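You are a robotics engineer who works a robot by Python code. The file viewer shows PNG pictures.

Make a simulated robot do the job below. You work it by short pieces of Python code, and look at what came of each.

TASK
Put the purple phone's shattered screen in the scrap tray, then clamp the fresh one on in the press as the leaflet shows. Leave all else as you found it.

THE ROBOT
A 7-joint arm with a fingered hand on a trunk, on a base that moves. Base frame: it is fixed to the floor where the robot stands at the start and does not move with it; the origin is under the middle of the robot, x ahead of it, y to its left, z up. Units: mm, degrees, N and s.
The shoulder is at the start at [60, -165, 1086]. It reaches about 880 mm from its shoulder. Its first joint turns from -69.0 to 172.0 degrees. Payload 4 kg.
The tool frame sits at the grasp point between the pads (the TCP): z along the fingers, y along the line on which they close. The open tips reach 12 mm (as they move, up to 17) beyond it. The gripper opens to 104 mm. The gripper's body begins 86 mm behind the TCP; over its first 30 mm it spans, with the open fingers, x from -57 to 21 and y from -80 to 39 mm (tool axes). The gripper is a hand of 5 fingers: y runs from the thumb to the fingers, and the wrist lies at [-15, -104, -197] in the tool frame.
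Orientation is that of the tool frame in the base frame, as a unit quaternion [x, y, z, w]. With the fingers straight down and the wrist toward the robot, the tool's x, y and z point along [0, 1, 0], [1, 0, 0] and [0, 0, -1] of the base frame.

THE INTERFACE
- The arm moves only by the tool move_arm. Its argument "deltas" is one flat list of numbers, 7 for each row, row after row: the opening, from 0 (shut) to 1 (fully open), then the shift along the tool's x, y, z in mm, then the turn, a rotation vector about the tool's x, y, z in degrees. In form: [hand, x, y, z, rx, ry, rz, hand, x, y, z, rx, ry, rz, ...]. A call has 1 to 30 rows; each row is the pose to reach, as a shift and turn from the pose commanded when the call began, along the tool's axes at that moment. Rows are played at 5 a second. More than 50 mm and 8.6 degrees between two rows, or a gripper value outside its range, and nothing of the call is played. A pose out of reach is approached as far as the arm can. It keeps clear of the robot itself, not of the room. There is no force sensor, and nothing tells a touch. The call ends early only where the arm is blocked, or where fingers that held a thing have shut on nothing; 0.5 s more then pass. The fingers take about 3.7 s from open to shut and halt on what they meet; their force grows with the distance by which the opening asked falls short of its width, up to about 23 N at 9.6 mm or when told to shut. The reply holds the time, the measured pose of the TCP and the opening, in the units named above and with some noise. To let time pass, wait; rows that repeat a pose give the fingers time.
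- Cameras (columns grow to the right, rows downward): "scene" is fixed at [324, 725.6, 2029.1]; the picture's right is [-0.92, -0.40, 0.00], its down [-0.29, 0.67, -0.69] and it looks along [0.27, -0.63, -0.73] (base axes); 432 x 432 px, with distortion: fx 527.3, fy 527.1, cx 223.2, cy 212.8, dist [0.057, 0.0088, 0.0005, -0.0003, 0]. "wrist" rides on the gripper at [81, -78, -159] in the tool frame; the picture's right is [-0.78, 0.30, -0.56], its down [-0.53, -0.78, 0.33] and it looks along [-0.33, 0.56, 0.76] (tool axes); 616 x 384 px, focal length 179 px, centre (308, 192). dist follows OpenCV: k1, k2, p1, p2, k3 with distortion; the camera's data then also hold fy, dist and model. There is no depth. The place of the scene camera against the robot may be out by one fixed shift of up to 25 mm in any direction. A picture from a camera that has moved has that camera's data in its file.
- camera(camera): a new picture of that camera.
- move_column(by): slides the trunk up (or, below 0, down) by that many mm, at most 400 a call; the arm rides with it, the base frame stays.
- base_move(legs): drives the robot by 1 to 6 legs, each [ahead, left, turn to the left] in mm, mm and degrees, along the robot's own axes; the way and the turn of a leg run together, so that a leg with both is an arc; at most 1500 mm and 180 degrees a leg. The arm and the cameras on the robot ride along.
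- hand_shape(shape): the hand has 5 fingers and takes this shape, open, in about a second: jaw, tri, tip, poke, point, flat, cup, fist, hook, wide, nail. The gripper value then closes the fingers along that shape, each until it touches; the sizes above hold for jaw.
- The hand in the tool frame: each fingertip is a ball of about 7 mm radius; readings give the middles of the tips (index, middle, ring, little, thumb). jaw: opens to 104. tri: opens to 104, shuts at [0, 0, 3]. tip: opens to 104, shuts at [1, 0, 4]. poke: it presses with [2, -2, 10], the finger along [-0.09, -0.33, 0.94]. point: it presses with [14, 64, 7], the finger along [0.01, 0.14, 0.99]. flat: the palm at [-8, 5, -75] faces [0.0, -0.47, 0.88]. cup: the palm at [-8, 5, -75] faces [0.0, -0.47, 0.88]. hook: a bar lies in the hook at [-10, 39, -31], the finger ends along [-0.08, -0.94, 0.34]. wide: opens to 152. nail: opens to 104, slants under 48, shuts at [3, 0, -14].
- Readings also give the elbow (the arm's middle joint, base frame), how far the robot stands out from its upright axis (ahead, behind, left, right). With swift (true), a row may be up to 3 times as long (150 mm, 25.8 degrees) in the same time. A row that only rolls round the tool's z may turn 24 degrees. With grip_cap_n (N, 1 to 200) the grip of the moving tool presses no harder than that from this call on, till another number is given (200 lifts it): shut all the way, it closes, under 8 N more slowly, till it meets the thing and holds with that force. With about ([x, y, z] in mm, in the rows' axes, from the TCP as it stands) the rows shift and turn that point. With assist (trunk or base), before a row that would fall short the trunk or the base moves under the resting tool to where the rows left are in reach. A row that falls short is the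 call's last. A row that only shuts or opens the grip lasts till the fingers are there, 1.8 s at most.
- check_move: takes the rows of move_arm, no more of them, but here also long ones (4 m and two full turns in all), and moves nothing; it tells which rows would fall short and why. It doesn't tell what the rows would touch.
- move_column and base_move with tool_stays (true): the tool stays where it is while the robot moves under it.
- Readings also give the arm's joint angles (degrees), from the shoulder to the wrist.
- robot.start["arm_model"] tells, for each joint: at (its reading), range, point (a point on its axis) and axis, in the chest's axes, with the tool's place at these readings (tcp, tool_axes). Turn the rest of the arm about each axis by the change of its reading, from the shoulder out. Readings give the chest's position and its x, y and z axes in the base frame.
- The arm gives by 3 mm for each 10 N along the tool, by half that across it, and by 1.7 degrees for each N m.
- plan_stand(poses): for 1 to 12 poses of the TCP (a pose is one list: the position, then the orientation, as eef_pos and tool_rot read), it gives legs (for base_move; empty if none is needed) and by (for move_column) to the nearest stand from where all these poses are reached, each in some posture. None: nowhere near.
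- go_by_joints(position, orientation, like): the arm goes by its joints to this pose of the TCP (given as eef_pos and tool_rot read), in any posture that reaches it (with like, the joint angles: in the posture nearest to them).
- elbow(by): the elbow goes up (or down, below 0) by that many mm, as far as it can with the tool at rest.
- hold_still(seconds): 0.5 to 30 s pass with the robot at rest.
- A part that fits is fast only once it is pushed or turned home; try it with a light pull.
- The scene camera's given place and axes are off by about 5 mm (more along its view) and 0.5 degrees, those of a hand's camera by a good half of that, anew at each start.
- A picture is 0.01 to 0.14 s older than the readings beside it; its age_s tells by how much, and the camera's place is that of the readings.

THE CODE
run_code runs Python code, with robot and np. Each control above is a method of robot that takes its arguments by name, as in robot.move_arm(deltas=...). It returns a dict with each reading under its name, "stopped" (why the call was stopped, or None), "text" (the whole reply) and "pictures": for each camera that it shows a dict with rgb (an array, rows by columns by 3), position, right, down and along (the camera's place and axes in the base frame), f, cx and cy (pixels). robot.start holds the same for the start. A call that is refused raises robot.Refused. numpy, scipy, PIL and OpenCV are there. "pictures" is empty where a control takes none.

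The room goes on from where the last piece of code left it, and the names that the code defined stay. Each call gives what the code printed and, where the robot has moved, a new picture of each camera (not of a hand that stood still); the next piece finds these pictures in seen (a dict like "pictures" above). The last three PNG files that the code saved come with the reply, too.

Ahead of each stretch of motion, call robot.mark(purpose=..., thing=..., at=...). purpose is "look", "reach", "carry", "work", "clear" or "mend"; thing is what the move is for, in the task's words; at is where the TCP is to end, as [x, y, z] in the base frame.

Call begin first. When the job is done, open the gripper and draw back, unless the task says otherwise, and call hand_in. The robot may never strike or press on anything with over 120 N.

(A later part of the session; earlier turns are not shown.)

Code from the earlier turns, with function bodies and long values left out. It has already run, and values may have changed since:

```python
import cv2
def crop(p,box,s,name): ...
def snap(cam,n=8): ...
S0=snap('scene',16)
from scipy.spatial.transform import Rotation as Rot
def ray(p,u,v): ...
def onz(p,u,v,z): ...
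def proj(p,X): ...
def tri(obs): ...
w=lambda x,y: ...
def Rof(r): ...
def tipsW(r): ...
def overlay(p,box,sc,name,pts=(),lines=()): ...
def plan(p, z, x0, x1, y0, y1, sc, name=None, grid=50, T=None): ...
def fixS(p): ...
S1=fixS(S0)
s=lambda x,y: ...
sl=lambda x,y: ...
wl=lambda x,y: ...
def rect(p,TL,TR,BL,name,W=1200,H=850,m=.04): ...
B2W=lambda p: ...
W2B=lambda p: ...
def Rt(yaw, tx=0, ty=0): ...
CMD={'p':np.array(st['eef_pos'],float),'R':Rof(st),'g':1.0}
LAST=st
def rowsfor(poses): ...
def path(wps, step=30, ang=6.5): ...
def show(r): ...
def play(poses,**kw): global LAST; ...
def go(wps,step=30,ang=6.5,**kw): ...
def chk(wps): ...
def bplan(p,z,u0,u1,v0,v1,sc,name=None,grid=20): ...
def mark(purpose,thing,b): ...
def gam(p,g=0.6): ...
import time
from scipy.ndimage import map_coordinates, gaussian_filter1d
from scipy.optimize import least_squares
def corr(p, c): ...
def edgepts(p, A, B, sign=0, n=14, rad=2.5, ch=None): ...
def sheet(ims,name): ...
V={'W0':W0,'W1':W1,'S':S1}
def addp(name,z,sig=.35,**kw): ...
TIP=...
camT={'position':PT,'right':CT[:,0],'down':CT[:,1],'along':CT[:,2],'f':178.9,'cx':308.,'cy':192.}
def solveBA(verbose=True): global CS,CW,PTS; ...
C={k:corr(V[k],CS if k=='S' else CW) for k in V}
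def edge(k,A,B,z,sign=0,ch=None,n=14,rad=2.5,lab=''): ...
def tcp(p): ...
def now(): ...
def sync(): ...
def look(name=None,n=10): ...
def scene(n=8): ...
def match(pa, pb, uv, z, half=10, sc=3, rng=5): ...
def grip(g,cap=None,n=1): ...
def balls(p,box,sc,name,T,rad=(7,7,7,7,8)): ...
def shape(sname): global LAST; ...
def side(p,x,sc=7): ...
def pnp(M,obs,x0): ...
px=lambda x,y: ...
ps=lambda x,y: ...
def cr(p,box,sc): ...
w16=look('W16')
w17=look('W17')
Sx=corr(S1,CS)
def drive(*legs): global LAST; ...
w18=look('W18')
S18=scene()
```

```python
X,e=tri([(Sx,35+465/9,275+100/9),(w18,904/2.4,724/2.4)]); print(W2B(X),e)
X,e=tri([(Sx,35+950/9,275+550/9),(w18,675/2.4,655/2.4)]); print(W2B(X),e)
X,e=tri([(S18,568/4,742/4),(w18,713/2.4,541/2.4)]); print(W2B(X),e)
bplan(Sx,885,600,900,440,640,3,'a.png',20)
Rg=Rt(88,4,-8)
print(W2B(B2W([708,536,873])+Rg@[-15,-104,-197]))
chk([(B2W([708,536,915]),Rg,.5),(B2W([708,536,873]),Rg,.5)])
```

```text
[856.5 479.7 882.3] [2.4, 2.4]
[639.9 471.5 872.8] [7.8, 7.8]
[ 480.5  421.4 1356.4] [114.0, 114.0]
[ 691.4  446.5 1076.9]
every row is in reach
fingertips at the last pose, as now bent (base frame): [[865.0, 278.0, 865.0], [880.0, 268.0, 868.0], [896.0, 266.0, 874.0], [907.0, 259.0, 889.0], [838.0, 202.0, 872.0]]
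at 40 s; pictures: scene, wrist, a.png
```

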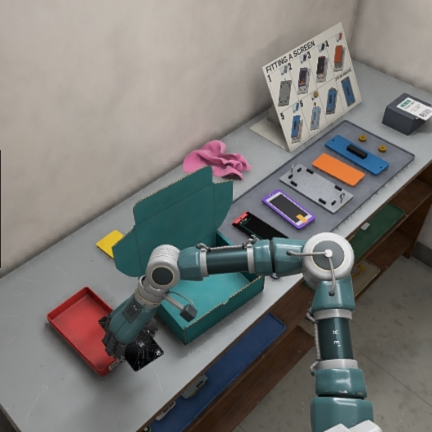

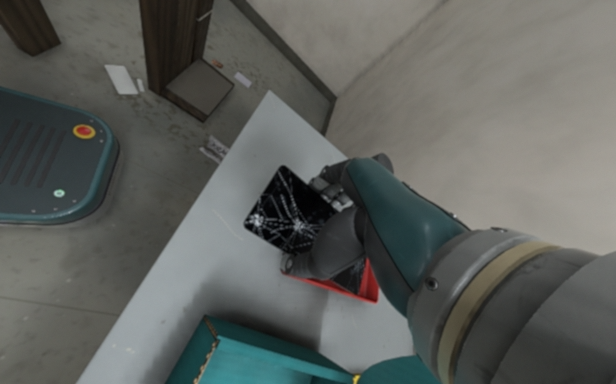

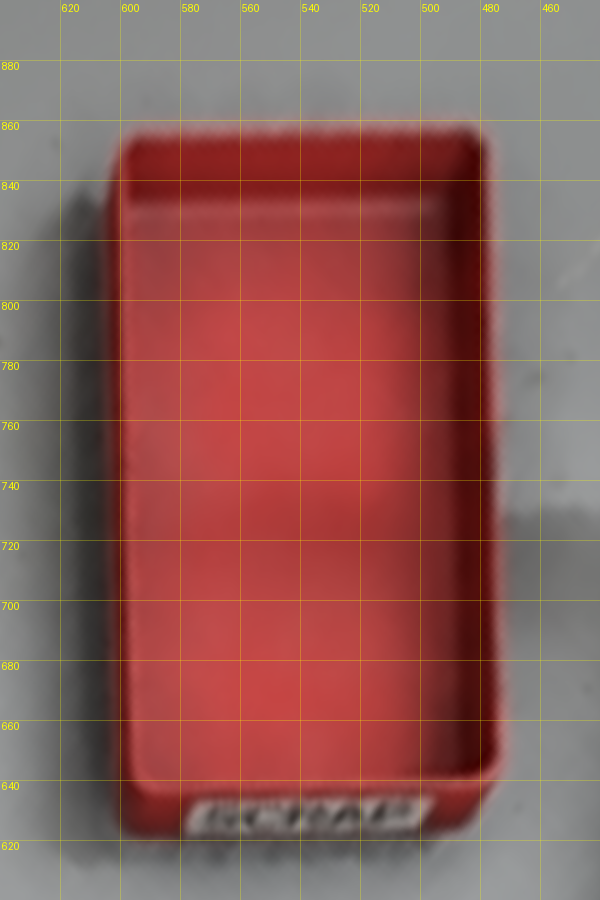

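```python
print(W2B(onz(w18,904/2.4,724/2.4,885)),W2B(onz(w18,720/2.4,672/2.4,885)))
Rg=Rt(88.5,3,-9)
r=go([(B2W([680,534,935]),Rg,None,22),(B2W([708,535,908]),Rg,None,16),(B2W([708,535,898]),Rg,None,10)])
w19=look('W19')
crop(gam(w19,.8),(0,0,616,384),2.4,'c.png')
S19=scene(); crop(S19,(0,160,250,400),4.4,'b.png')
bplan(gam(w19,.8),885,600,900,400,640,3,'a.png',20);
```

```text
[849.7 481.  885. ] [657.9 470.7 885. ]
t 43.2 stopped None | bench [708.6 534.5 896.3] cmd [708. 535. 898.] roterr [0.4 0.1 0.1] grip 62.8
  joints [-66.6, 132.1, 49.9, 67.1, 142.6, -53.5, -72.1] elbow [489.9, 124.7, 1170.9] trunk [-581.0, 329.0] base [204.9, 534.7, -0.3]
  tips [[5.8, 37.5, 4.0], [-11.3, 34.9, 3.7], [-27.4, 39.1, -0.8], [-41.8, 36.2, -12.6], [-0.6, -42.1, 2.5]]
tcp(cam) [706.5 534.1 896.8] err [-1.5 -0.9 -1.2] rot [0.2, 0.14, 0.11]
at 43 s; pictures: scene, wrist, c.png, b.png, a.png
```

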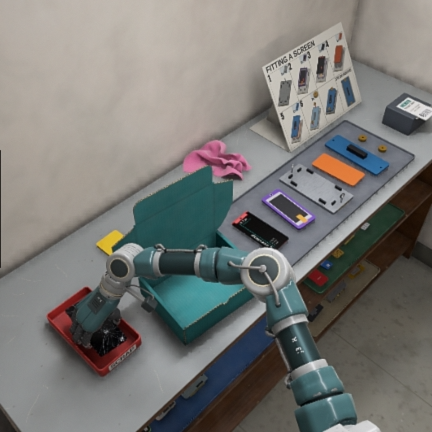

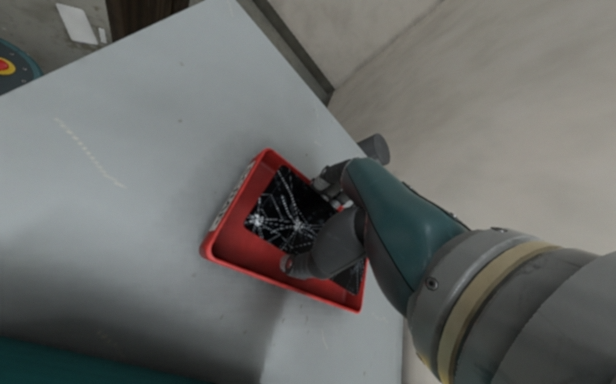

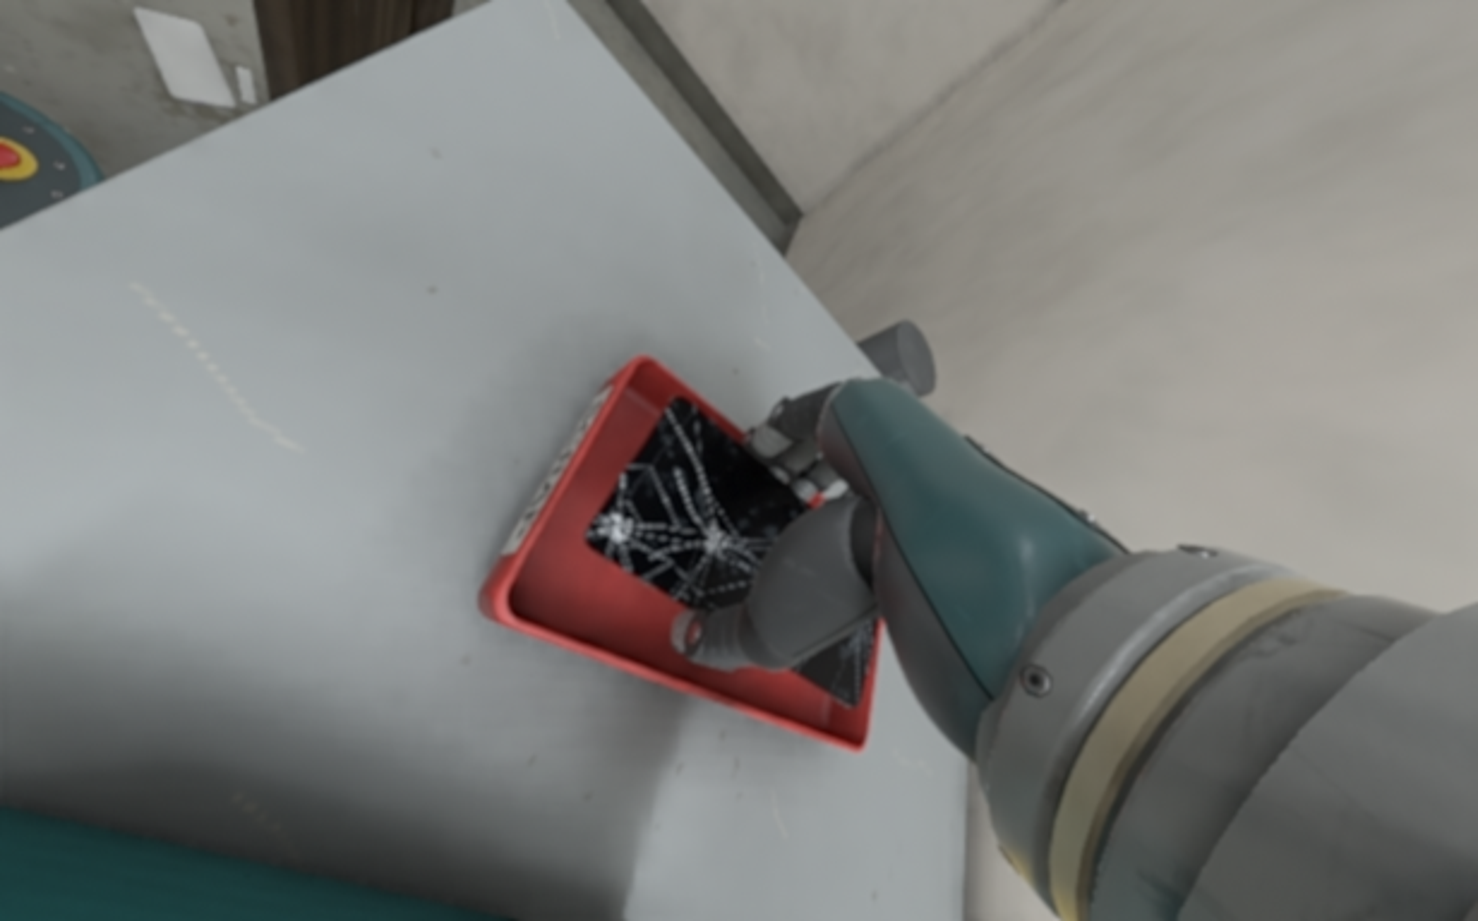

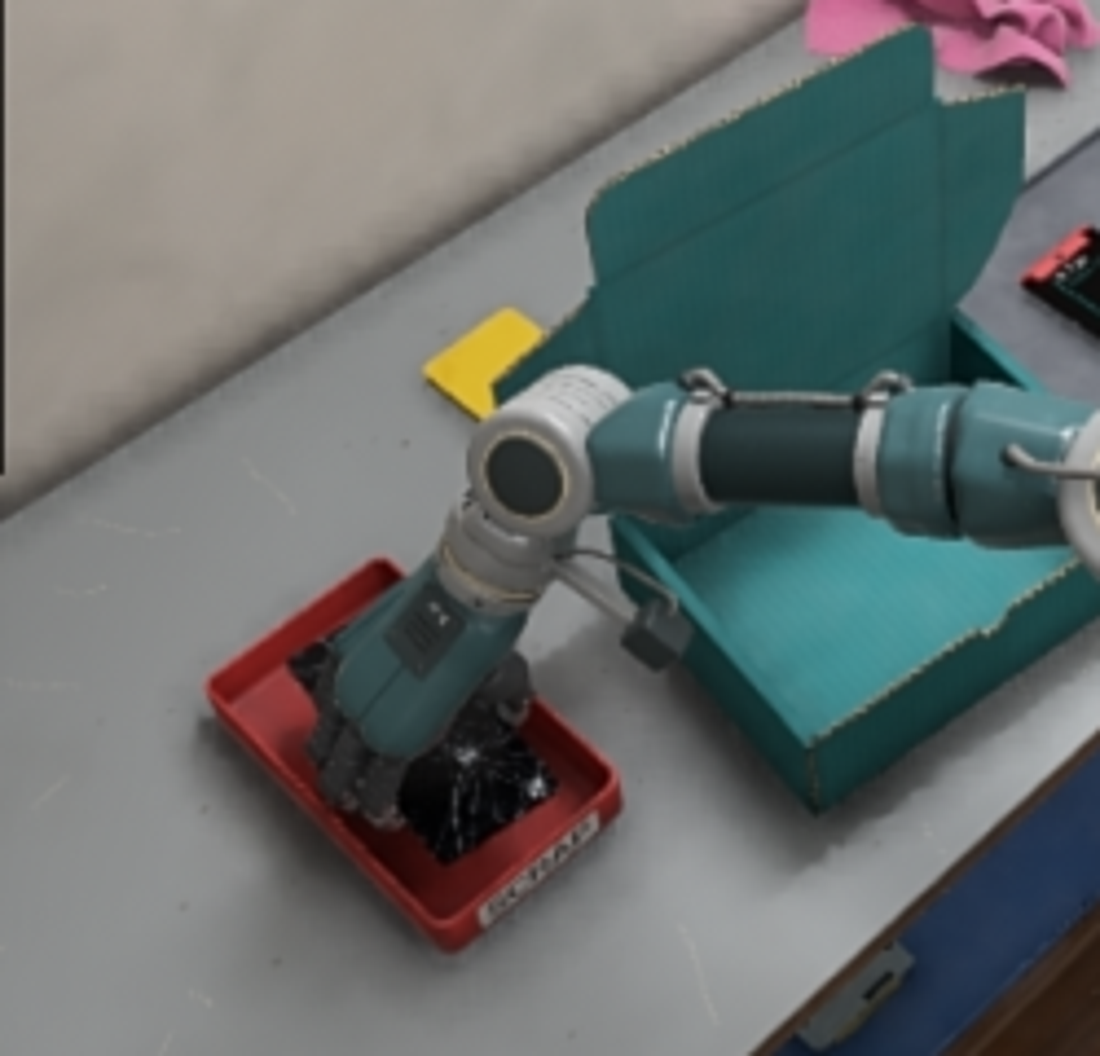

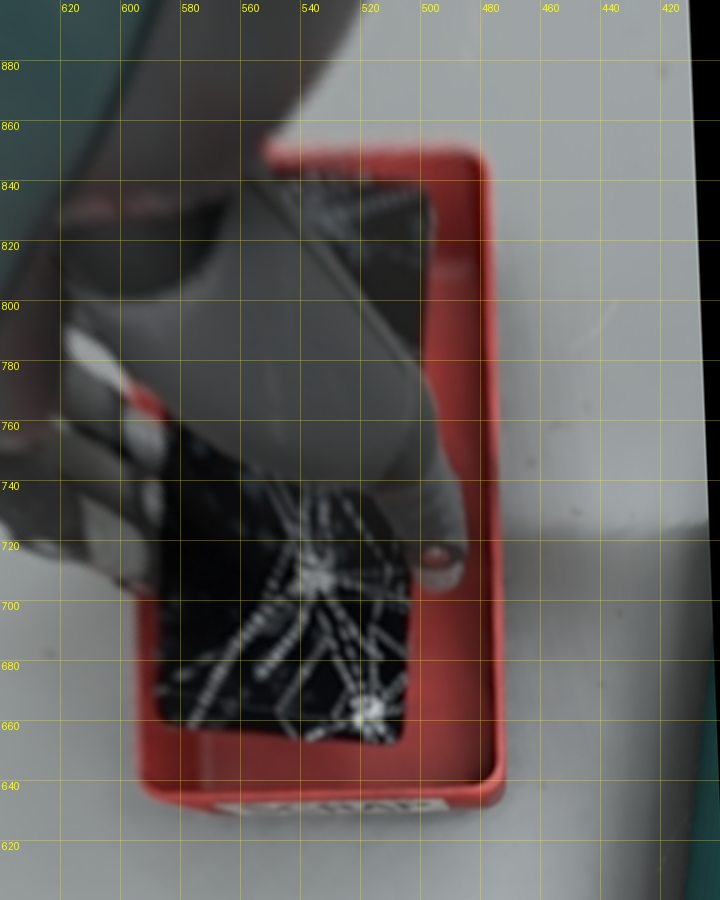

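```python
r=go([(B2W([705,534.5,873.8]),Rg,None,8)])
if not r['stopped']:
    mark('clear','shattered screen',[705,534.5,874])
    r=grip(0.76)
w20=look('W20')
crop(gam(w20,.8),(150,100,450,340),4,'c.png')
S20=scene(); crop(S20,(20,240,180,400),6,'b.png')
```

```text
t 44.4 stopped None | bench [705.3 535.3 873.9] cmd [705.  534.5 873.8] roterr [0.4 0.1 0.1] grip 62.8
  joints [-66.3, 133.3, 44.6, 68.2, 147.4, -49.4, -75.4] elbow [490.8, 128.9, 1170.0] trunk [-581.0, 329.0] base [204.9, 534.7, -0.3]
  tips [[5.8, 37.5, 4.0], [-11.3, 34.9, 3.7], [-27.4, 39.1, -0.8], [-41.8, 36.2, -12.6], [-0.6, -42.1, 2.5]]
t 45.9 stopped None | bench [705.3 535.3 874.5] cmd [705.  534.5 873.8] roterr [0.4 0.1 0.1] grip 77.7
  joints [-66.3, 133.3, 44.6, 68.1, 147.4, -49.5, -75.4] elbow [490.8, 128.9, 1170.0] trunk [-581.0, 329.0] base [204.9, 534.7, -0.3]
  tips [[6.0, 45.9, 4.7], [-11.2, 46.8, 4.1], [-27.0, 47.1, 0.0], [-43.0, 47.1, -13.5], [0.0, -45.0, 4.0]]
tcp(cam) [704.9 535.  874.1] err [-0.1  0.5  0.3] rot [0.35, 0.04, 0.16]
at 46 s; pictures: scene, wrist, c.png, b.png
```

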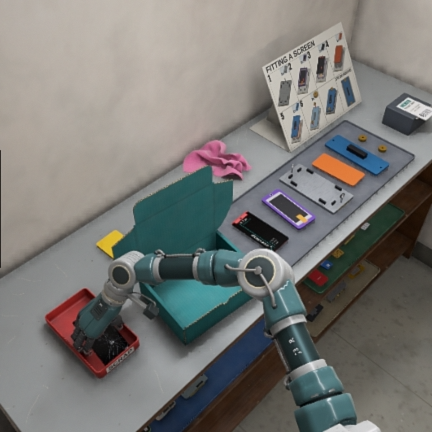

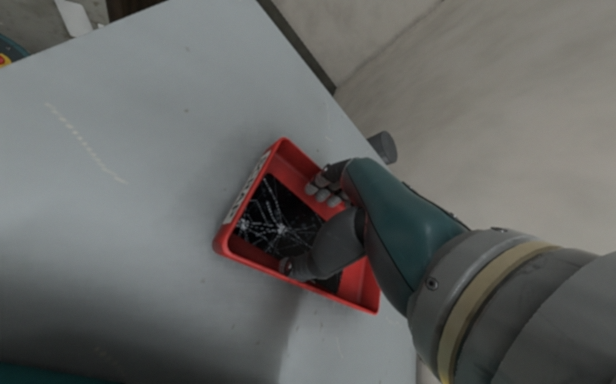

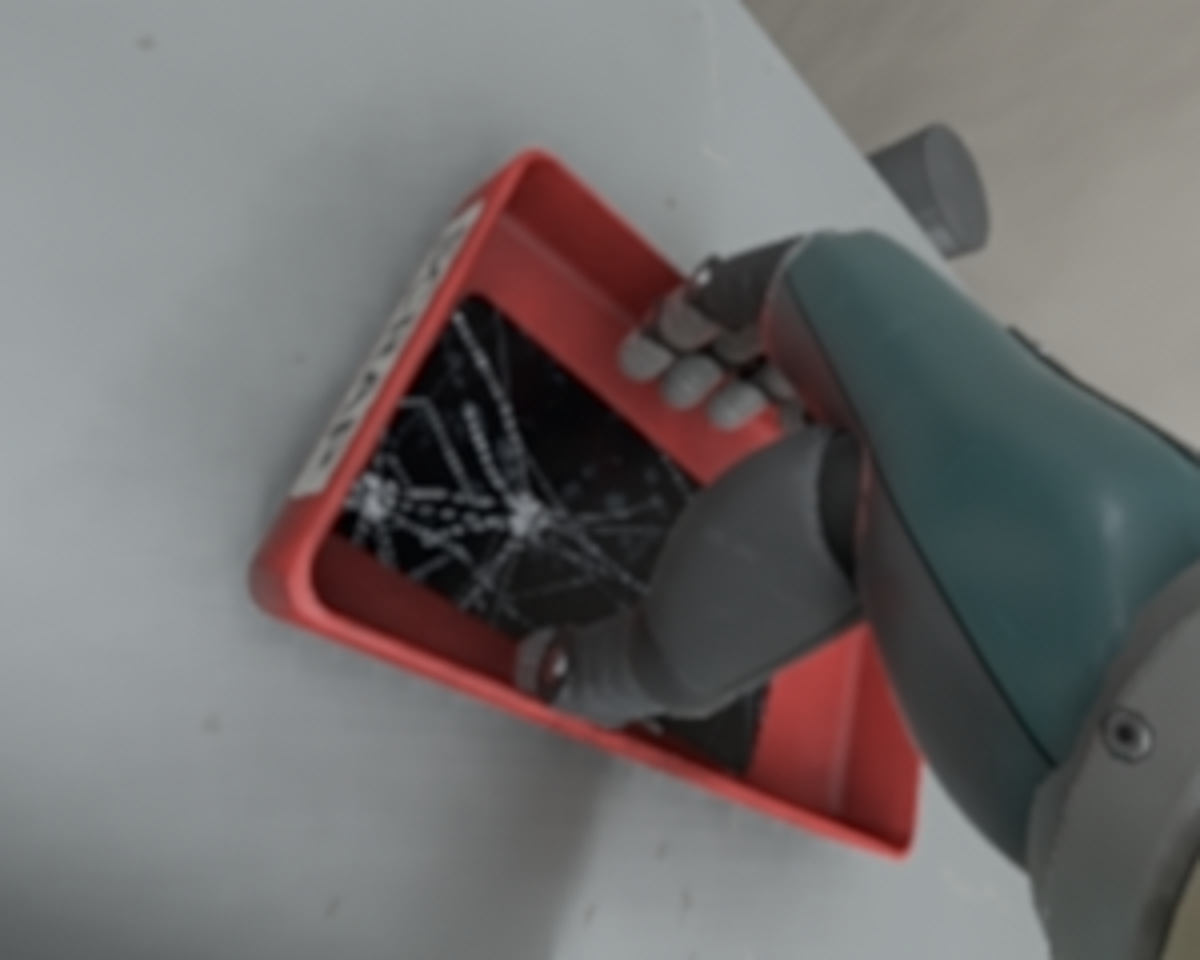

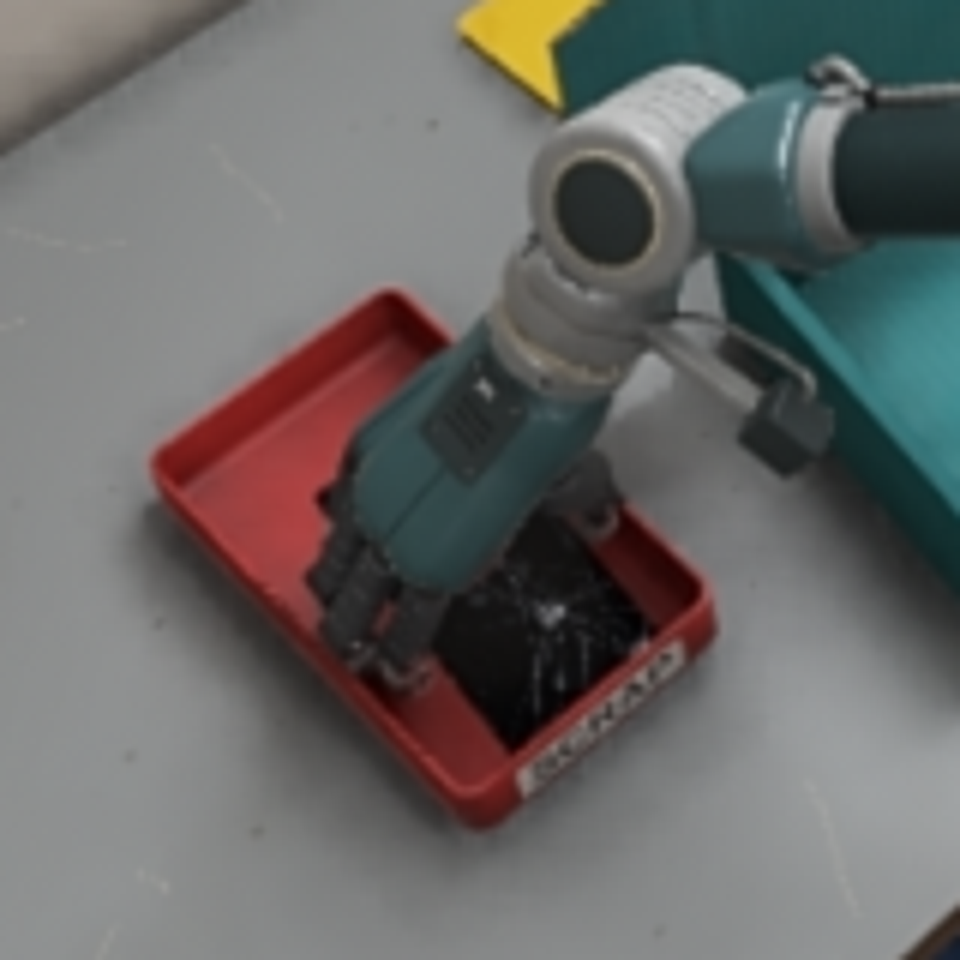

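```python
mark('clear','shattered screen',[565,535,965])
r=go([(B2W([703,535,905]),None,None,16),(B2W([565,545,965]),Rt(85,0,2),0.86,32)])
b0=W2B([*r['robot x, y, heading'][:2],0]); print(b0)
for stand in ([105,-200,0],[105,-100,0]):
    off=b0-np.array(stand); print(stand)
    Q=lambda u,v,z:B2W(np.array([u,v,z])+off)
    chk([(Q(667,-123,870),Rt(85),.8),(Q(667,-259,875),Rt(90),.8),(Q(670,2,868),Rt(92),.8),(Q(667,-259,885),Rt(90),.8),(Q(667,-377,868),Rt(94),.8),(Q(680,-483,875),Rt(88),.8),(Q(674,-259,920),Rt(90),.8),(Q(710,-565,870),Rt(45),.8),(Q(771,-259,900),Rt(45),.8)])
```

```text
t 47.8 stopped None | bench [565.2 545.6 965.7] cmd [565. 545. 965.] roterr [ 0.  -0.5  0.1] grip 88.9
  joints [-40.6, 123.0, 35.4, 97.1, 143.3, -52.2, -51.6] elbow [401.5, 87.6, 1226.0] trunk [-581.0, 329.0] base [204.8, 534.7, -0.3]
  tips [[6.2, 51.7, 4.2], [-10.9, 51.8, 4.0], [-26.4, 52.3, 0.1], [-42.5, 51.3, -15.8], [0.2, -53.5, 2.8]]
[ -4.4 572.6   0. ]
[105, -200, 0]
would fall short: row 7 (row 7: joint 1, 2 at its end (1 is at the shoulder); short by 40.0 mm and 0.0 degrees; another posture of the arm reaches the last pose; with assist the robot looks for a place from which the rows are in reach)
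fingertips at the last pose, as now bent (base frame): [[849.0, 264.0, 895.0], [855.0, 248.0, 895.0], [862.0, 233.0, 899.0], [869.0, 219.0, 915.0], [755.0, 216.0, 896.0]]
[105, -100, 0]
every row is in reach
fingertips at the last pose, as now bent (base frame): [[812.0, 170.0, 896.0], [818.0, 154.0, 896.0], [826.0, 140.0, 900.0], [832.0, 126.0, 916.0], [719.0, 123.0, 897.0]]
at 48 s; pictures: scene, wrist
```

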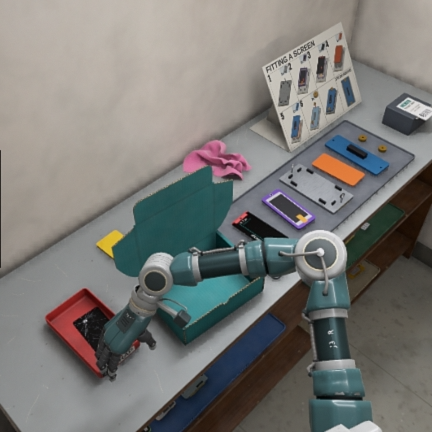

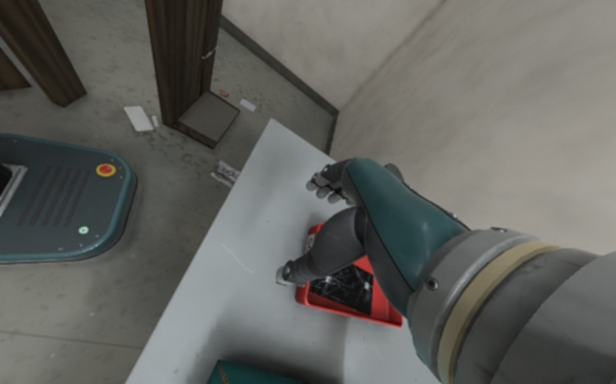

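```python
SP=scene(24)
mark('reach','purple phone',[669,-122.5,869])
r=drive((55,-520),(52,-160))
w21=look('W21')
crop(gam(w21,.8),(0,0,616,384),2.4,'c.png')
bplan(gam(w21,.8),863,540,800,-330,60,3.5,'a.png',20)
bplan(SP,862,540,820,-620,-180,3.2,'b.png',20);
```

```text
t 53.3 stopped None | bench [ 666.6 -132.6  963.8] cmd [ 667.1 -133.   964.7] roterr [-0.  0. -0.] grip 88.9
  joints [-40.7, 123.0, 35.5, 96.9, 143.4, -52.3, -51.7] elbow [248.5, -578.7, 1223.9] trunk [-582.0, 328.0] base [55.9, -132.4, -0.9]
  tips [[6.2, 51.7, 4.2], [-11.0, 52.1, 4.0], [-26.4, 52.3, 0.1], [-42.8, 52.5, -17.1], [0.2, -53.5, 2.8]]
tcp(cam) [ 667.5 -133.4  965.7] err [ 0.4 -0.4  0.9] rot [0.05, -0.04, 0.03]
at 53 s; pictures: scene, wrist, c.png, a.png, b.png
```

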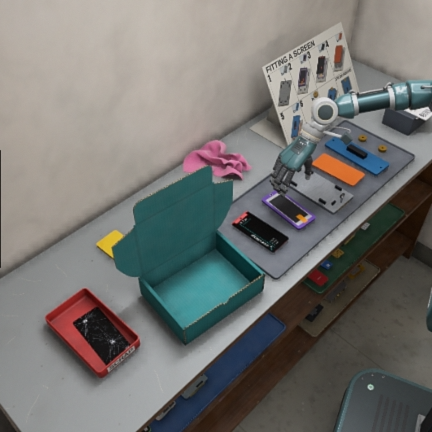

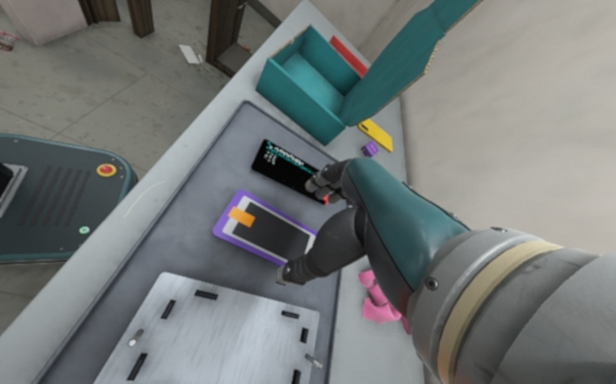

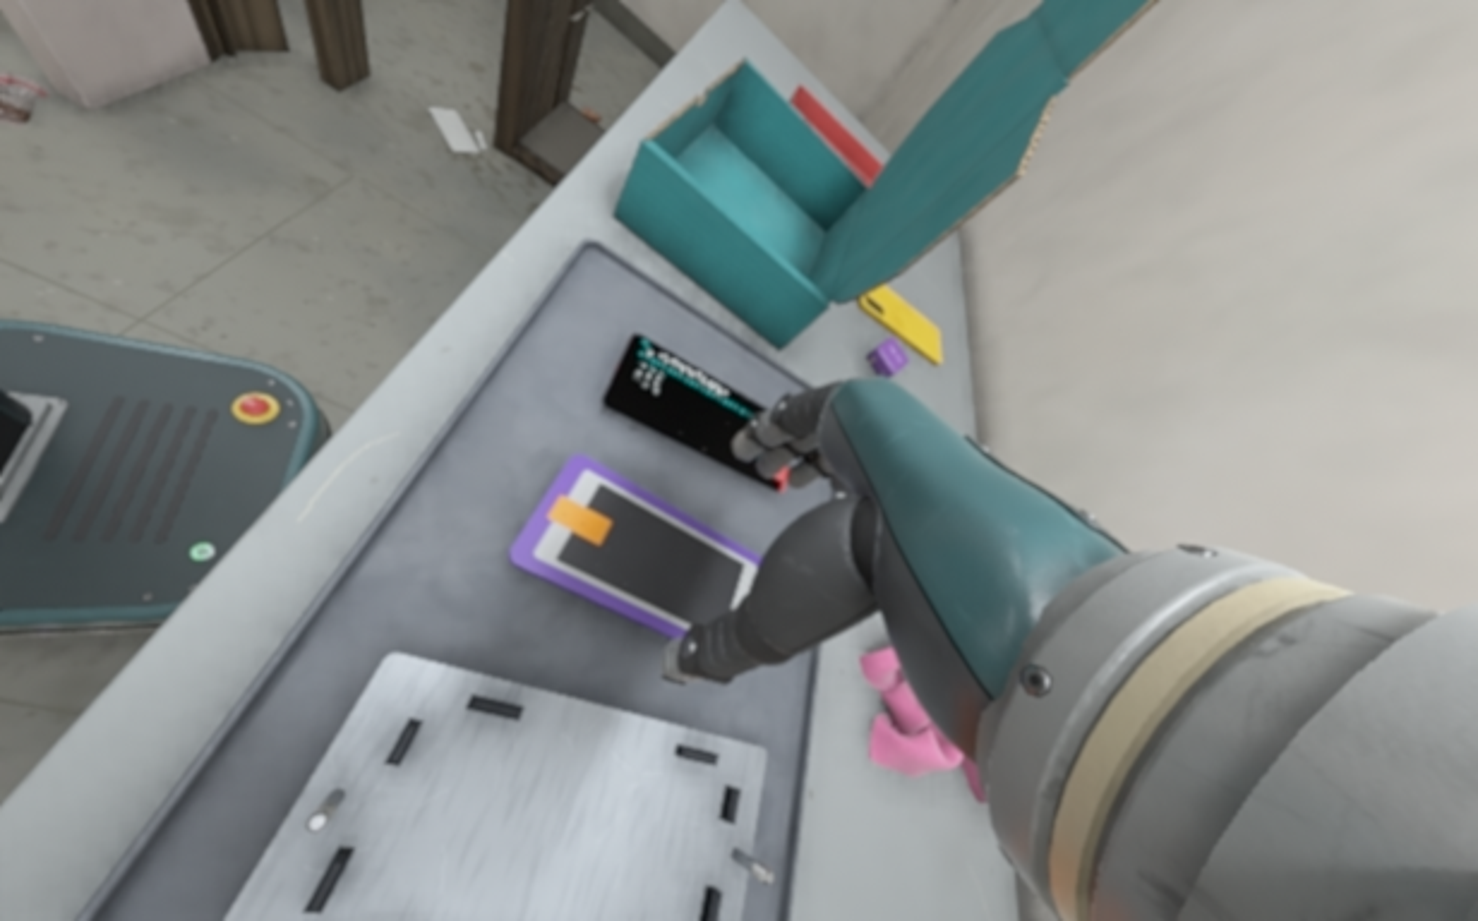

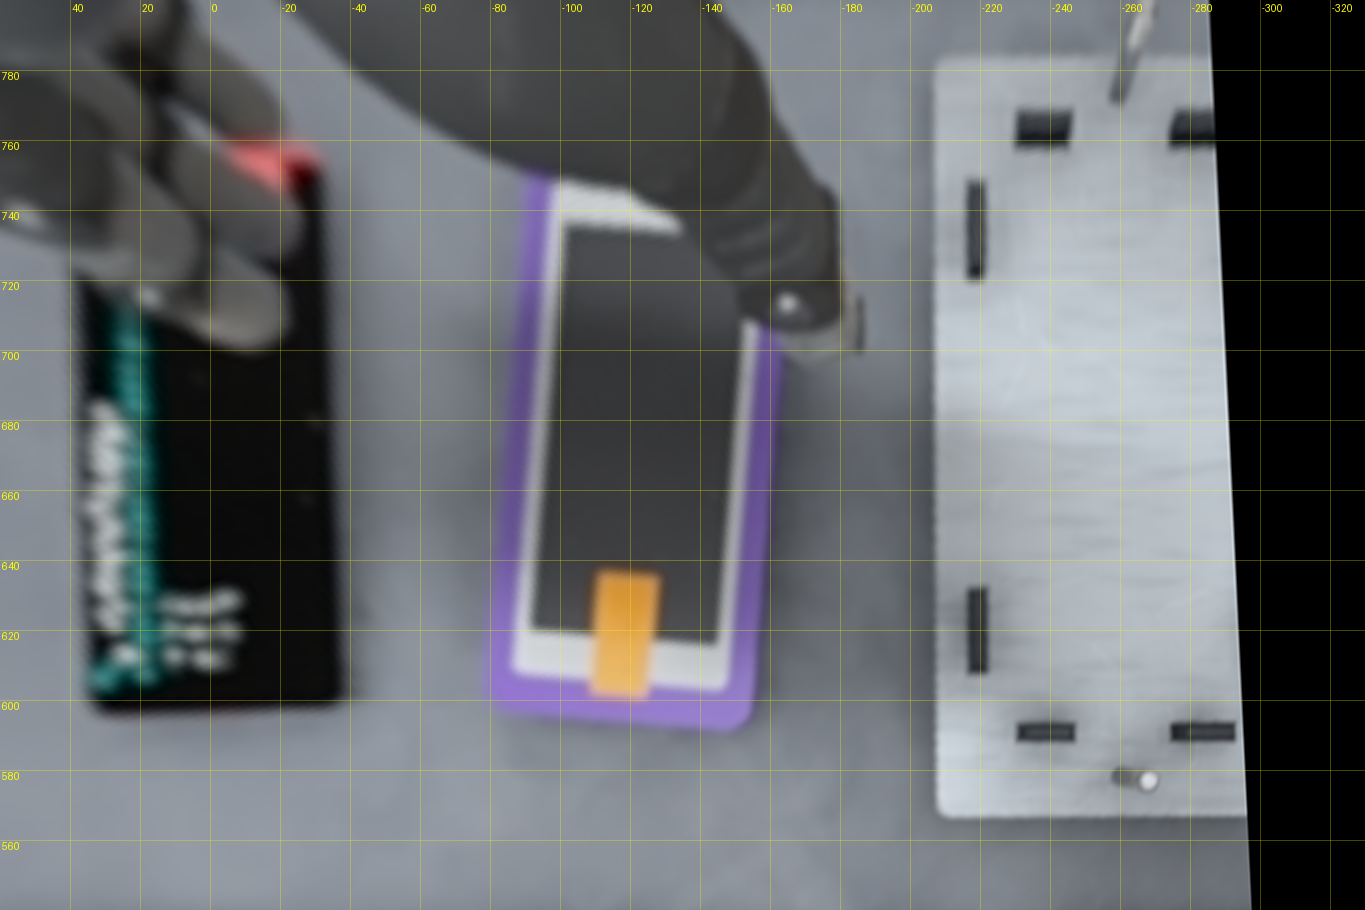

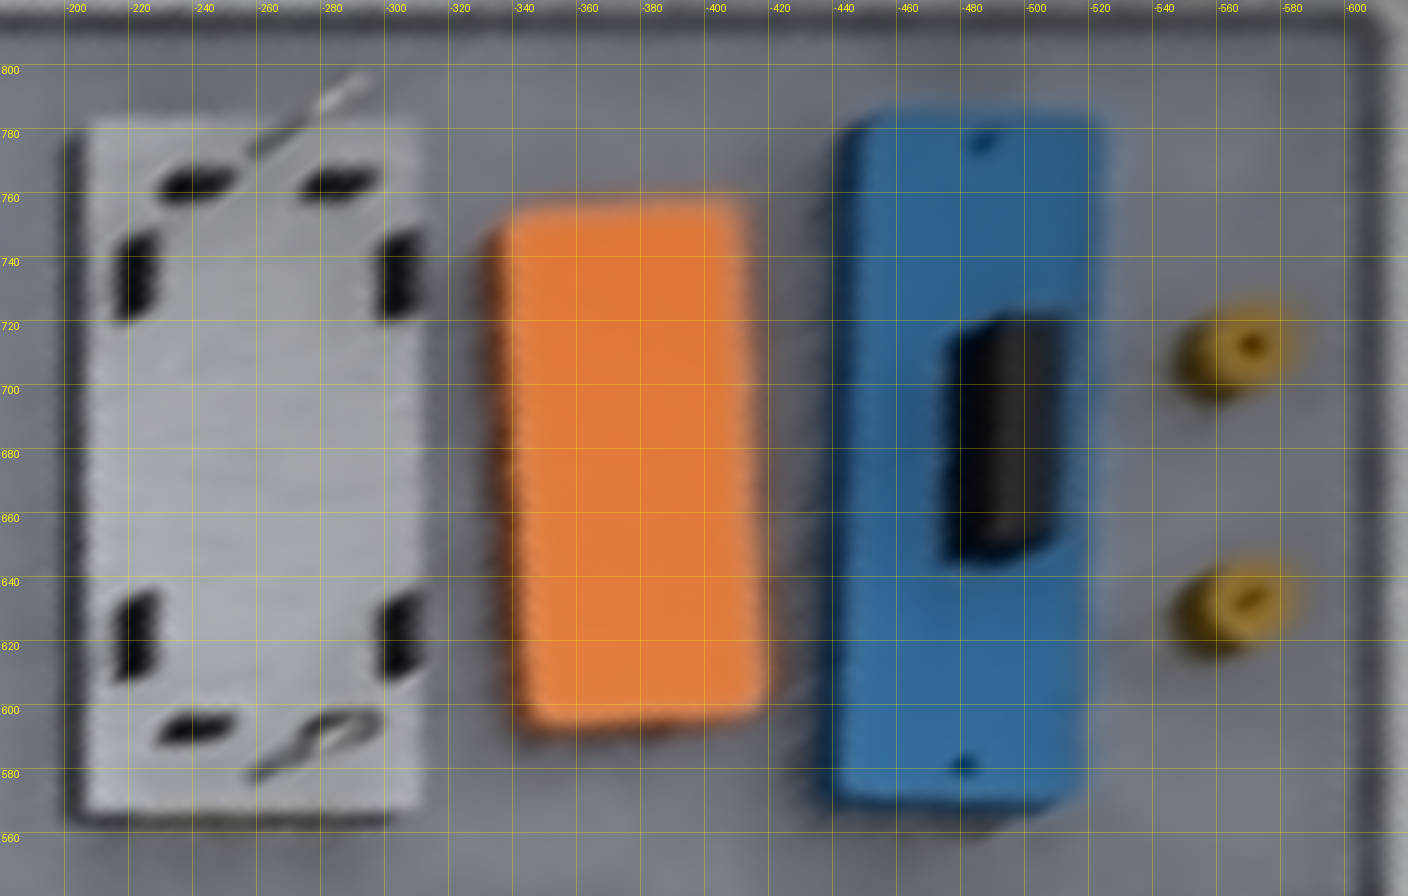

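```python
HM=np.zeros((384,616),np.uint8)
cv2.fillPoly(HM,[np.array([(272,262),(278,243),(302,243),(310,228),(322,214),(298,207),(297,190),(308,174),(322,161),(345,155),(372,153),(412,182),(470,222),(510,224),(616,246),(616,384),(420,384),(405,345),(403,315),(380,295),(364,262),(330,280),(300,292),(272,294)],np.int32)],1)
def Tm(x): return np.array(x[:3],float),Rot.from_euler('ZYX',x[3:6],degrees=True).as_matrix()
def boxsegs(a0,a1,b0,b1,z0,z1,cam,pol,ch=None,cut=.18,top=False,which='nflr',mincut=0):
    # silhouette edges in object axes; pol +1: inside darker
    ca=min(max((a1-a0)*cut,mincut),(a1-a0)*.45) if mincut==0 else mincut; cb=min((b1-b0)*cut,(b1-b0)*.45) if mincut==0 else mincut; o=[]
    zz=lambda out:(z0 if out and not top else z1)
    if 'n' in which: z=zz(cam[0]<a0); o.append(([a0,b0+cb,z],[a0,b1-cb,z],[-1,0,0],pol,ch))
    if 'f' in which: z=zz(cam[0]>a1); o.append(([a1,b0+cb,z],[a1,b1-cb,z],[1,0,0],pol,ch))
    if 'r' in which: z=zz(cam[1]<b0); o.append(([a0+ca,b0,z],[a1-ca,b0,z],[0,-1,0],pol,ch))
    if 'l' in which: z=zz(cam[1]>b1); o.append(([a0+ca,b1,z],[a1-ca,b1,z],[0,1,0],pol,ch))
    return o
def m_press(g,cam):
    A,B,s_,t_,a1,a2,e,b1,b2,h=g; o=boxsegs(-A,A,-B,B,-6,0,cam,-1,top=True,mincut=8)
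    for i in(-1,1):
        for j in(-1,1):
            o+=boxsegs(*sorted([i*a1,i*a2]),*sorted([j*s_,j*(s_+t_)]),0,h,cam,1,cut=.22)
            o+=boxsegs(*sorted([i*e,i*(e+t_)]),*sorted([j*b1,j*b2]),0,h,cam,1,cut=.22)
    return o
def m_phone(g,cam):
    A,B,wa0,wa1,wb,da0,da1,db=g
    o=boxsegs(-A,A,-B,B,-7,0,cam,-1,ch=(.6,-1.6,1),mincut=10)
    o+=boxsegs(wa0,wa1,-wb,wb,0,0,cam,-1,mincut=5,which='flr')
    o+=boxsegs(da0,da1,-db,db,0,0,cam,1,mincut=4,which='flr')
    for j in(-1,1):
        o+=[([wa0,j*12,0],[wa0,j*26,0],[-1,0,0],-1,None),([da0,j*12,0],[da0,j*24,0],[-1,0,0],1,None)]
    return o
def m_scr(g,cam):
    A,B,t_=g; return boxsegs(-A,A,-B,B,-t_,0,cam,1,mincut=12,which='nlr')
def wsegs(fn,g,x,p):
    t,R=Tm(x); cam=R.T@(W2B(p['position'])-t); S=fn(g,cam)
    P=np.array([s_[0] for s_ in S],float)@R.T+t; Q=np.array([s_[1] for s_ in S],float)@R.T+t; N=np.array([s_[2] for s_ in S],float)@R.T
    return B2W(P),B2W(Q),B2W(N),S
from scipy.ndimage import spline_filter
def detect(p,fn,g,x,rad=3,mask=None,thr=4,spacing=3):
    P,Q,N,S=wsegs(fn,g,x,p); out=[]; H,W=p['f32'].shape[:2]; cache={}
    s_=np.arange(-rad-1,rad+1.01,.1)
    for i in range(len(P)):
        if min((P[i]-p['position'])@p['along'],(Q[i]-p['position'])@p['along'])<30: continue
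        a,b=proj(p,[P[i],Q[i]]); L=np.linalg.norm(b-a); tg=(b-a)/L; nn=np.array([-tg[1],tg[0]]); M=(P[i]+Q[i])/2
        nn*=np.sign((proj(p,M+N[i])-proj(p,M))[0]@nn); n=int(min(25,max(1,L/spacing))); ch=S[i][4] or (.3,.59,.11)
        if ch not in cache: cache[ch]=spline_filter(p['f32']@np.array(ch))
        for t in (np.arange(n)+.5)/n:
            c=a+(b-a)*t
            if not(4<c[0]<W-4 and 4<c[1]<H-4) or (mask is not None and mask[int(c[1]),int(c[0])]): continue
            pr=np.mean([map_coordinates(cache[ch],[c[1]+s_*nn[1]+k*tg[1]-.5,c[0]+s_*nn[0]+k*tg[0]-.5],order=3,prefilter=False,mode='nearest') for k in(-.8,0,.8)],0)
            gr=gaussian_filter1d(pr,5,order=1)*10*S[i][3]; j=10+np.argmax(gr[10:-10])
            if 10<j<len(gr)-11 and gr[j]>thr: out.append((i,*(c+nn*s_[j]),np.sign(nn@[-tg[1],tg[0]])*S[i][3],min(1,gr[j]/15)))
    return np.array(out).reshape(-1,5)
def eres(p,fn,g,x,D,bias=0):
    if len(D)==0: return np.zeros(0)
    P,Q,N,S=wsegs(fn,g,x,p); i=D[:,0].astype(int); a=proj(p,P[i]);b=proj(p,Q[i]); tg=b-a; tg/=np.linalg.norm(tg,axis=1)[:,None]
    return (((D[:,1:3]-a)*np.c_[-tg[:,1],tg[:,0]]).sum(1)*D[:,3]-bias)*D[:,4]
OBJ={'press':[m_press,np.array([108,52.5,39,4,44,68,82,15,29,11.]),np.array([675,-259.3,862,0,0,0.])],
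     'phone':[m_phone,np.array([81,37.5,-70,70,30.5,-57,57,26.5]),np.array([674.5,-123,864.5,-4.8,0,0])],
     'fresh':[m_scr,np.array([80.3,36.3,2.]),np.array([676.5,2.5,862,2.2,0,0])]}
V['S']=fixS(dict(SP,right=S0['right'],down=S0['down'],along=S0['along']))
USE={'W0':['press','fresh'],'W1':['press','fresh'],'W2':['press','fresh'],'W4':['press','fresh'],'W5':['press','fresh'],'W7':['press','fresh'],'W8':['press'],'W9':['press'],'W11':['press'],'W16':['press'],'W17':['press','phone'],'W21':['press','phone','fresh'],'S':['press','phone','fresh']}
DV={k:np.zeros(6) for k in USE}; BIAS=0.
def cam(k): return corr(V[k],CS if k=='S' else CW+DV.get(k,0))
def bigfit(rad):
    global CW,CS,BIAS
    D={(k,o):detect(cam(k),*OBJ[o],rad=rad if k!='S' else 1.2,mask=None if k=='S' else HM) for k in USE for o in USE[k]}
    ws=[k for k in USE if k!='S']; on=sorted({o for k in USE for o in USE[k]})
    x0=np.concatenate([CW,CS,[BIAS]]+[DV.get(k,np.zeros(6)) for k in ws]+[np.r_[OBJ[o][1],OBJ[o][2][:4]] for o in on])
    def un(x):
        i=13;dv={};ob={}
        for k in ws: dv[k]=x[i:i+6];i+=6
        for o in on: n=len(OBJ[o][1]); ob[o]=[OBJ[o][0],x[i:i+n],np.r_[x[i+n:i+n+4],0,0]]; i+=n+4
        return x[:6],x[6:12],x[12],dv,ob
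    def f(x):
        cw,cs,b,dv,ob=un(x); cams={k:corr(V[k],cs if k=='S' else cw+dv[k]) for k in USE}
        R=[eres(cams[k],*ob[o],d,b)/.3 for (k,o),d in D.items()]
        R=[np.sign(e)*np.sqrt(np.log1p(e*e)) for e in R]
        ct=corr(camT,cw); R+=[(proj(ct,t)[0]-px_)/sg for t,px_,sg in TIP]
        R+=[cw[:3]/2,cw[3:]/.25,cs[:3]/12,cs[3:]/.4,[b/.3]]+[np.r_[d[:3]/.8,d[3:]/.08] for d in dv.values()]+[(x-x0)[13+6*len(ws):]/5]
        return np.concatenate(R)
    so=least_squares(f,x0,max_nfev=15); CW,CS,BIAS,dv,ob=un(so.x); DV.update(dv); OBJ.update(ob)
    print('n',len(so.fun),'cost',so.cost,'CW',CW.round(2).tolist(),'CS',CS.round(2).tolist(),'bias',BIAS)
    for o in on: print(o,OBJ[o][1].round(2).tolist(),OBJ[o][2].round(2).tolist())
    return D
t0=time.time(); D=bigfit(2.5); D=bigfit(1.5); print(time.time()-t0)
for k in DV: print(k,DV[k].round(2).tolist(),[(o,len(D[k,o]),round(float(np.median(np.abs(eres(cam(k),*OBJ[o],D[k,o],BIAS)))),2)) for o in USE[k]])
```

```text
n 1509 cost 150.24720731631888 CW [1.71, 0.59, 0.84, -0.04, 0.07, -0.13] CS [-1.19, 11.1, -6.94, 0.29, -0.03, -0.36] bias -0.21755453061608027
fresh [80.27, 37.12, 2.19] [676.48, 4.0, 860.8, 2.45, 0.0, 0.0]
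phone [80.22, 37.29, -70.72, 67.43, 30.22, -58.7, 56.97, 26.7] [674.22, -123.66, 866.46, -4.77, 0.0, 0.0]
press [108.52, 52.33, 38.22, 5.64, 44.55, 68.01, 81.87, 14.22, 29.95, 9.42] [675.61, -259.39, 861.86, 0.2, 0.0, 0.0]
n 1539 cost 156.04585996282842 CW [1.71, 0.79, 0.87, 0.01, 0.08, -0.11] CS [0.74, 10.66, -6.46, 0.28, -0.1, -0.32] bias -0.24915382791125137
fresh [80.29, 37.13, 2.41] [676.48, 4.02, 861.01, 2.45, 0.0, 0.0]
phone [80.25, 37.33, -70.68, 67.48, 30.23, -58.69, 57.18, 26.77] [674.4, -123.55, 866.18, -4.77, 0.0, 0.0]
press [108.44, 52.29, 38.18, 5.69, 44.5, 67.98, 81.81, 14.2, 29.93, 9.52] [675.62, -259.31, 861.72, 0.21, 0.0, 0.0]
11.751786947250366
W0 [0.04, 0.02, -0.44, 0.03, -0.03, 0.02] [('press', 48, 0.13), ('fresh', 34, 0.08)]
W1 [0.24, -0.29, -0.83, -0.02, 0.0, -0.06] [('press', 82, 0.07), ('fresh', 26, 0.09)]
W2 [-0.38, -0.77, -0.65, -0.04, 0.01, 0.06] [('press', 71, 0.06), ('fresh', 28, 0.08)]
W4 [-0.2, 0.88, 0.36, -0.0, -0.01, 0.0] [('press', 71, 0.02), ('fresh', 26, 0.02)]
W5 [-0.52, 1.06, 0.56, -0.07, 0.0, 0.04] [('press', 77, 0.08), ('fresh', 34, 0.08)]
W7 [0.15, -0.62, -1.07, 0.03, 0.0, -0.02] [('press', 69, 0.09), ('fresh', 21, 0.09)]
W8 [0.48, 0.47, -0.22, 0.01, 0.0, -0.04] [('press', 63, 0.08)]
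W9 [0.58, -0.04, 0.39, 0.01, 0.01, -0.01] [('press', 31, 0.04)]
W11 [-0.06, -0.28, 0.81, 0.08, -0.04, -0.06] [('press', 48, 0.05)]
W16 [0.43, 0.27, 0.53, -0.02, 0.04, 0.03] [('press', 38, 0.08)]
W17 [-0.15, -0.23, -0.25, -0.03, 0.01, 0.01] [('press', 25, 0.05), ('phone', 152, 0.08)]
W21 [-0.44, -0.18, 0.67, 0.02, 0.01, 0.02] [('press', 105, 0.08), ('phone', 136, 0.1), ('fresh', 38, 0.08)]
S [0.0, 0.0, 0.0, 0.0, 0.0, 0.0] [('press', 77, 0.11), ('phone', 89, 0.21), ('fresh', 24, 0.12)]
at 53 s; pictures: none, as the robot has not moved
```

```python
def refine(k,objs,verbose=True):
    d=np.zeros(6)
    for rad in (3.5,1.5):
        D={o:detect(corr(V[k],CW+d),*OBJ[o],rad=rad,mask=HM) for o in objs}
        def f(d):
            p=corr(V[k],CW+d); R=[eres(p,*OBJ[o],D[o],BIAS)/.3 for o in objs]
            return np.concatenate([np.sign(e)*np.sqrt(np.log1p(e*e)) for e in R]+[d[:3]/.8,d[3:]/.08])
        d=least_squares(f,d).x
    DV[k]=d; C[k]=corr(V[k],CW+d); t,R=tcp(corr(V[k],d))
    if verbose: print(k,'dv',d.round(2).tolist(),[(o,len(D[o]),round(float(np.median(np.abs(eres(C[k],*OBJ[o],D[o],BIAS)))),2) if len(D[o]) else 0) for o in objs],'\n  TCP',W2B(t).round(2).tolist(),'err',W2B(t-CMD['p']).round(2).tolist(),'rot',Rot.from_matrix(CMD['R'].T@R).as_rotvec(degrees=True).round(2).tolist())
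    return t,R
def loc(k,objs=('press',),n=10):
    look(k,n); return refine(k,objs)
for k in USE: C[k]=cam(k)
CMD['p'],CMD['R']=refine('W21',['press','phone','fresh'])
Rg=Rt(85.23,0,4); ph=OBJ['phone'][2]
tg=np.array([ph[0]-2,ph[1]+0.2+0.5,868.0])
mark('reach','purple phone',tg)
r=go([(B2W(tg+[0,0,22]),Rg,0.82,26),(B2W(tg),Rg,0.82,8)])
loc('W22',['press','fresh'])
bplan(gam(C['W22'],.8),866,540,800,-260,60,3.5,'a.png',20);
```

```text
W21 dv [-0.47, -0.16, 0.67, 0.03, 0.01, 0.03] [('press', 105, 0.05), ('phone', 135, 0.15), ('fresh', 38, 0.05)] 
  TCP [667.25, -132.96, 965.0] err [0.19, 0.05, 0.26] rot [0.01, -0.02, 0.03]
t 55.2 stopped None | bench [ 672.3 -122.7  868.1] cmd [ 672.4 -122.9  868. ] roterr [ 0.3 -0.1 -0.1] grip 84.6
  joints [-55.6, 124.3, 37.5, 94.9, 144.2, -44.0, -58.2] elbow [283.9, -575.3, 1188.6] trunk [-582.0, 328.0] base [55.9, -132.8, -0.9]
  tips [[6.4, 50.1, 4.2], [-11.3, 50.6, 4.3], [-26.3, 49.5, -0.4], [-42.8, 51.3, -15.3], [0.2, -51.1, 3.0]]
tcp(cam) [ 671.5 -122.9  869.2] err [-1.  -0.1  1.2] rot [0.25, 0.03, -0.08]
W22 dv [0.42, 1.2, 1.37, 0.01, 0.07, 0.04] [('press', 85, 0.08), ('fresh', 46, 0.12)] 
  TCP [672.95, -123.01, 867.98] err [0.55, -0.16, -0.02] rot [0.19, -0.0, -0.03]
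at 55 s; pictures: scene, wrist, a.png
```

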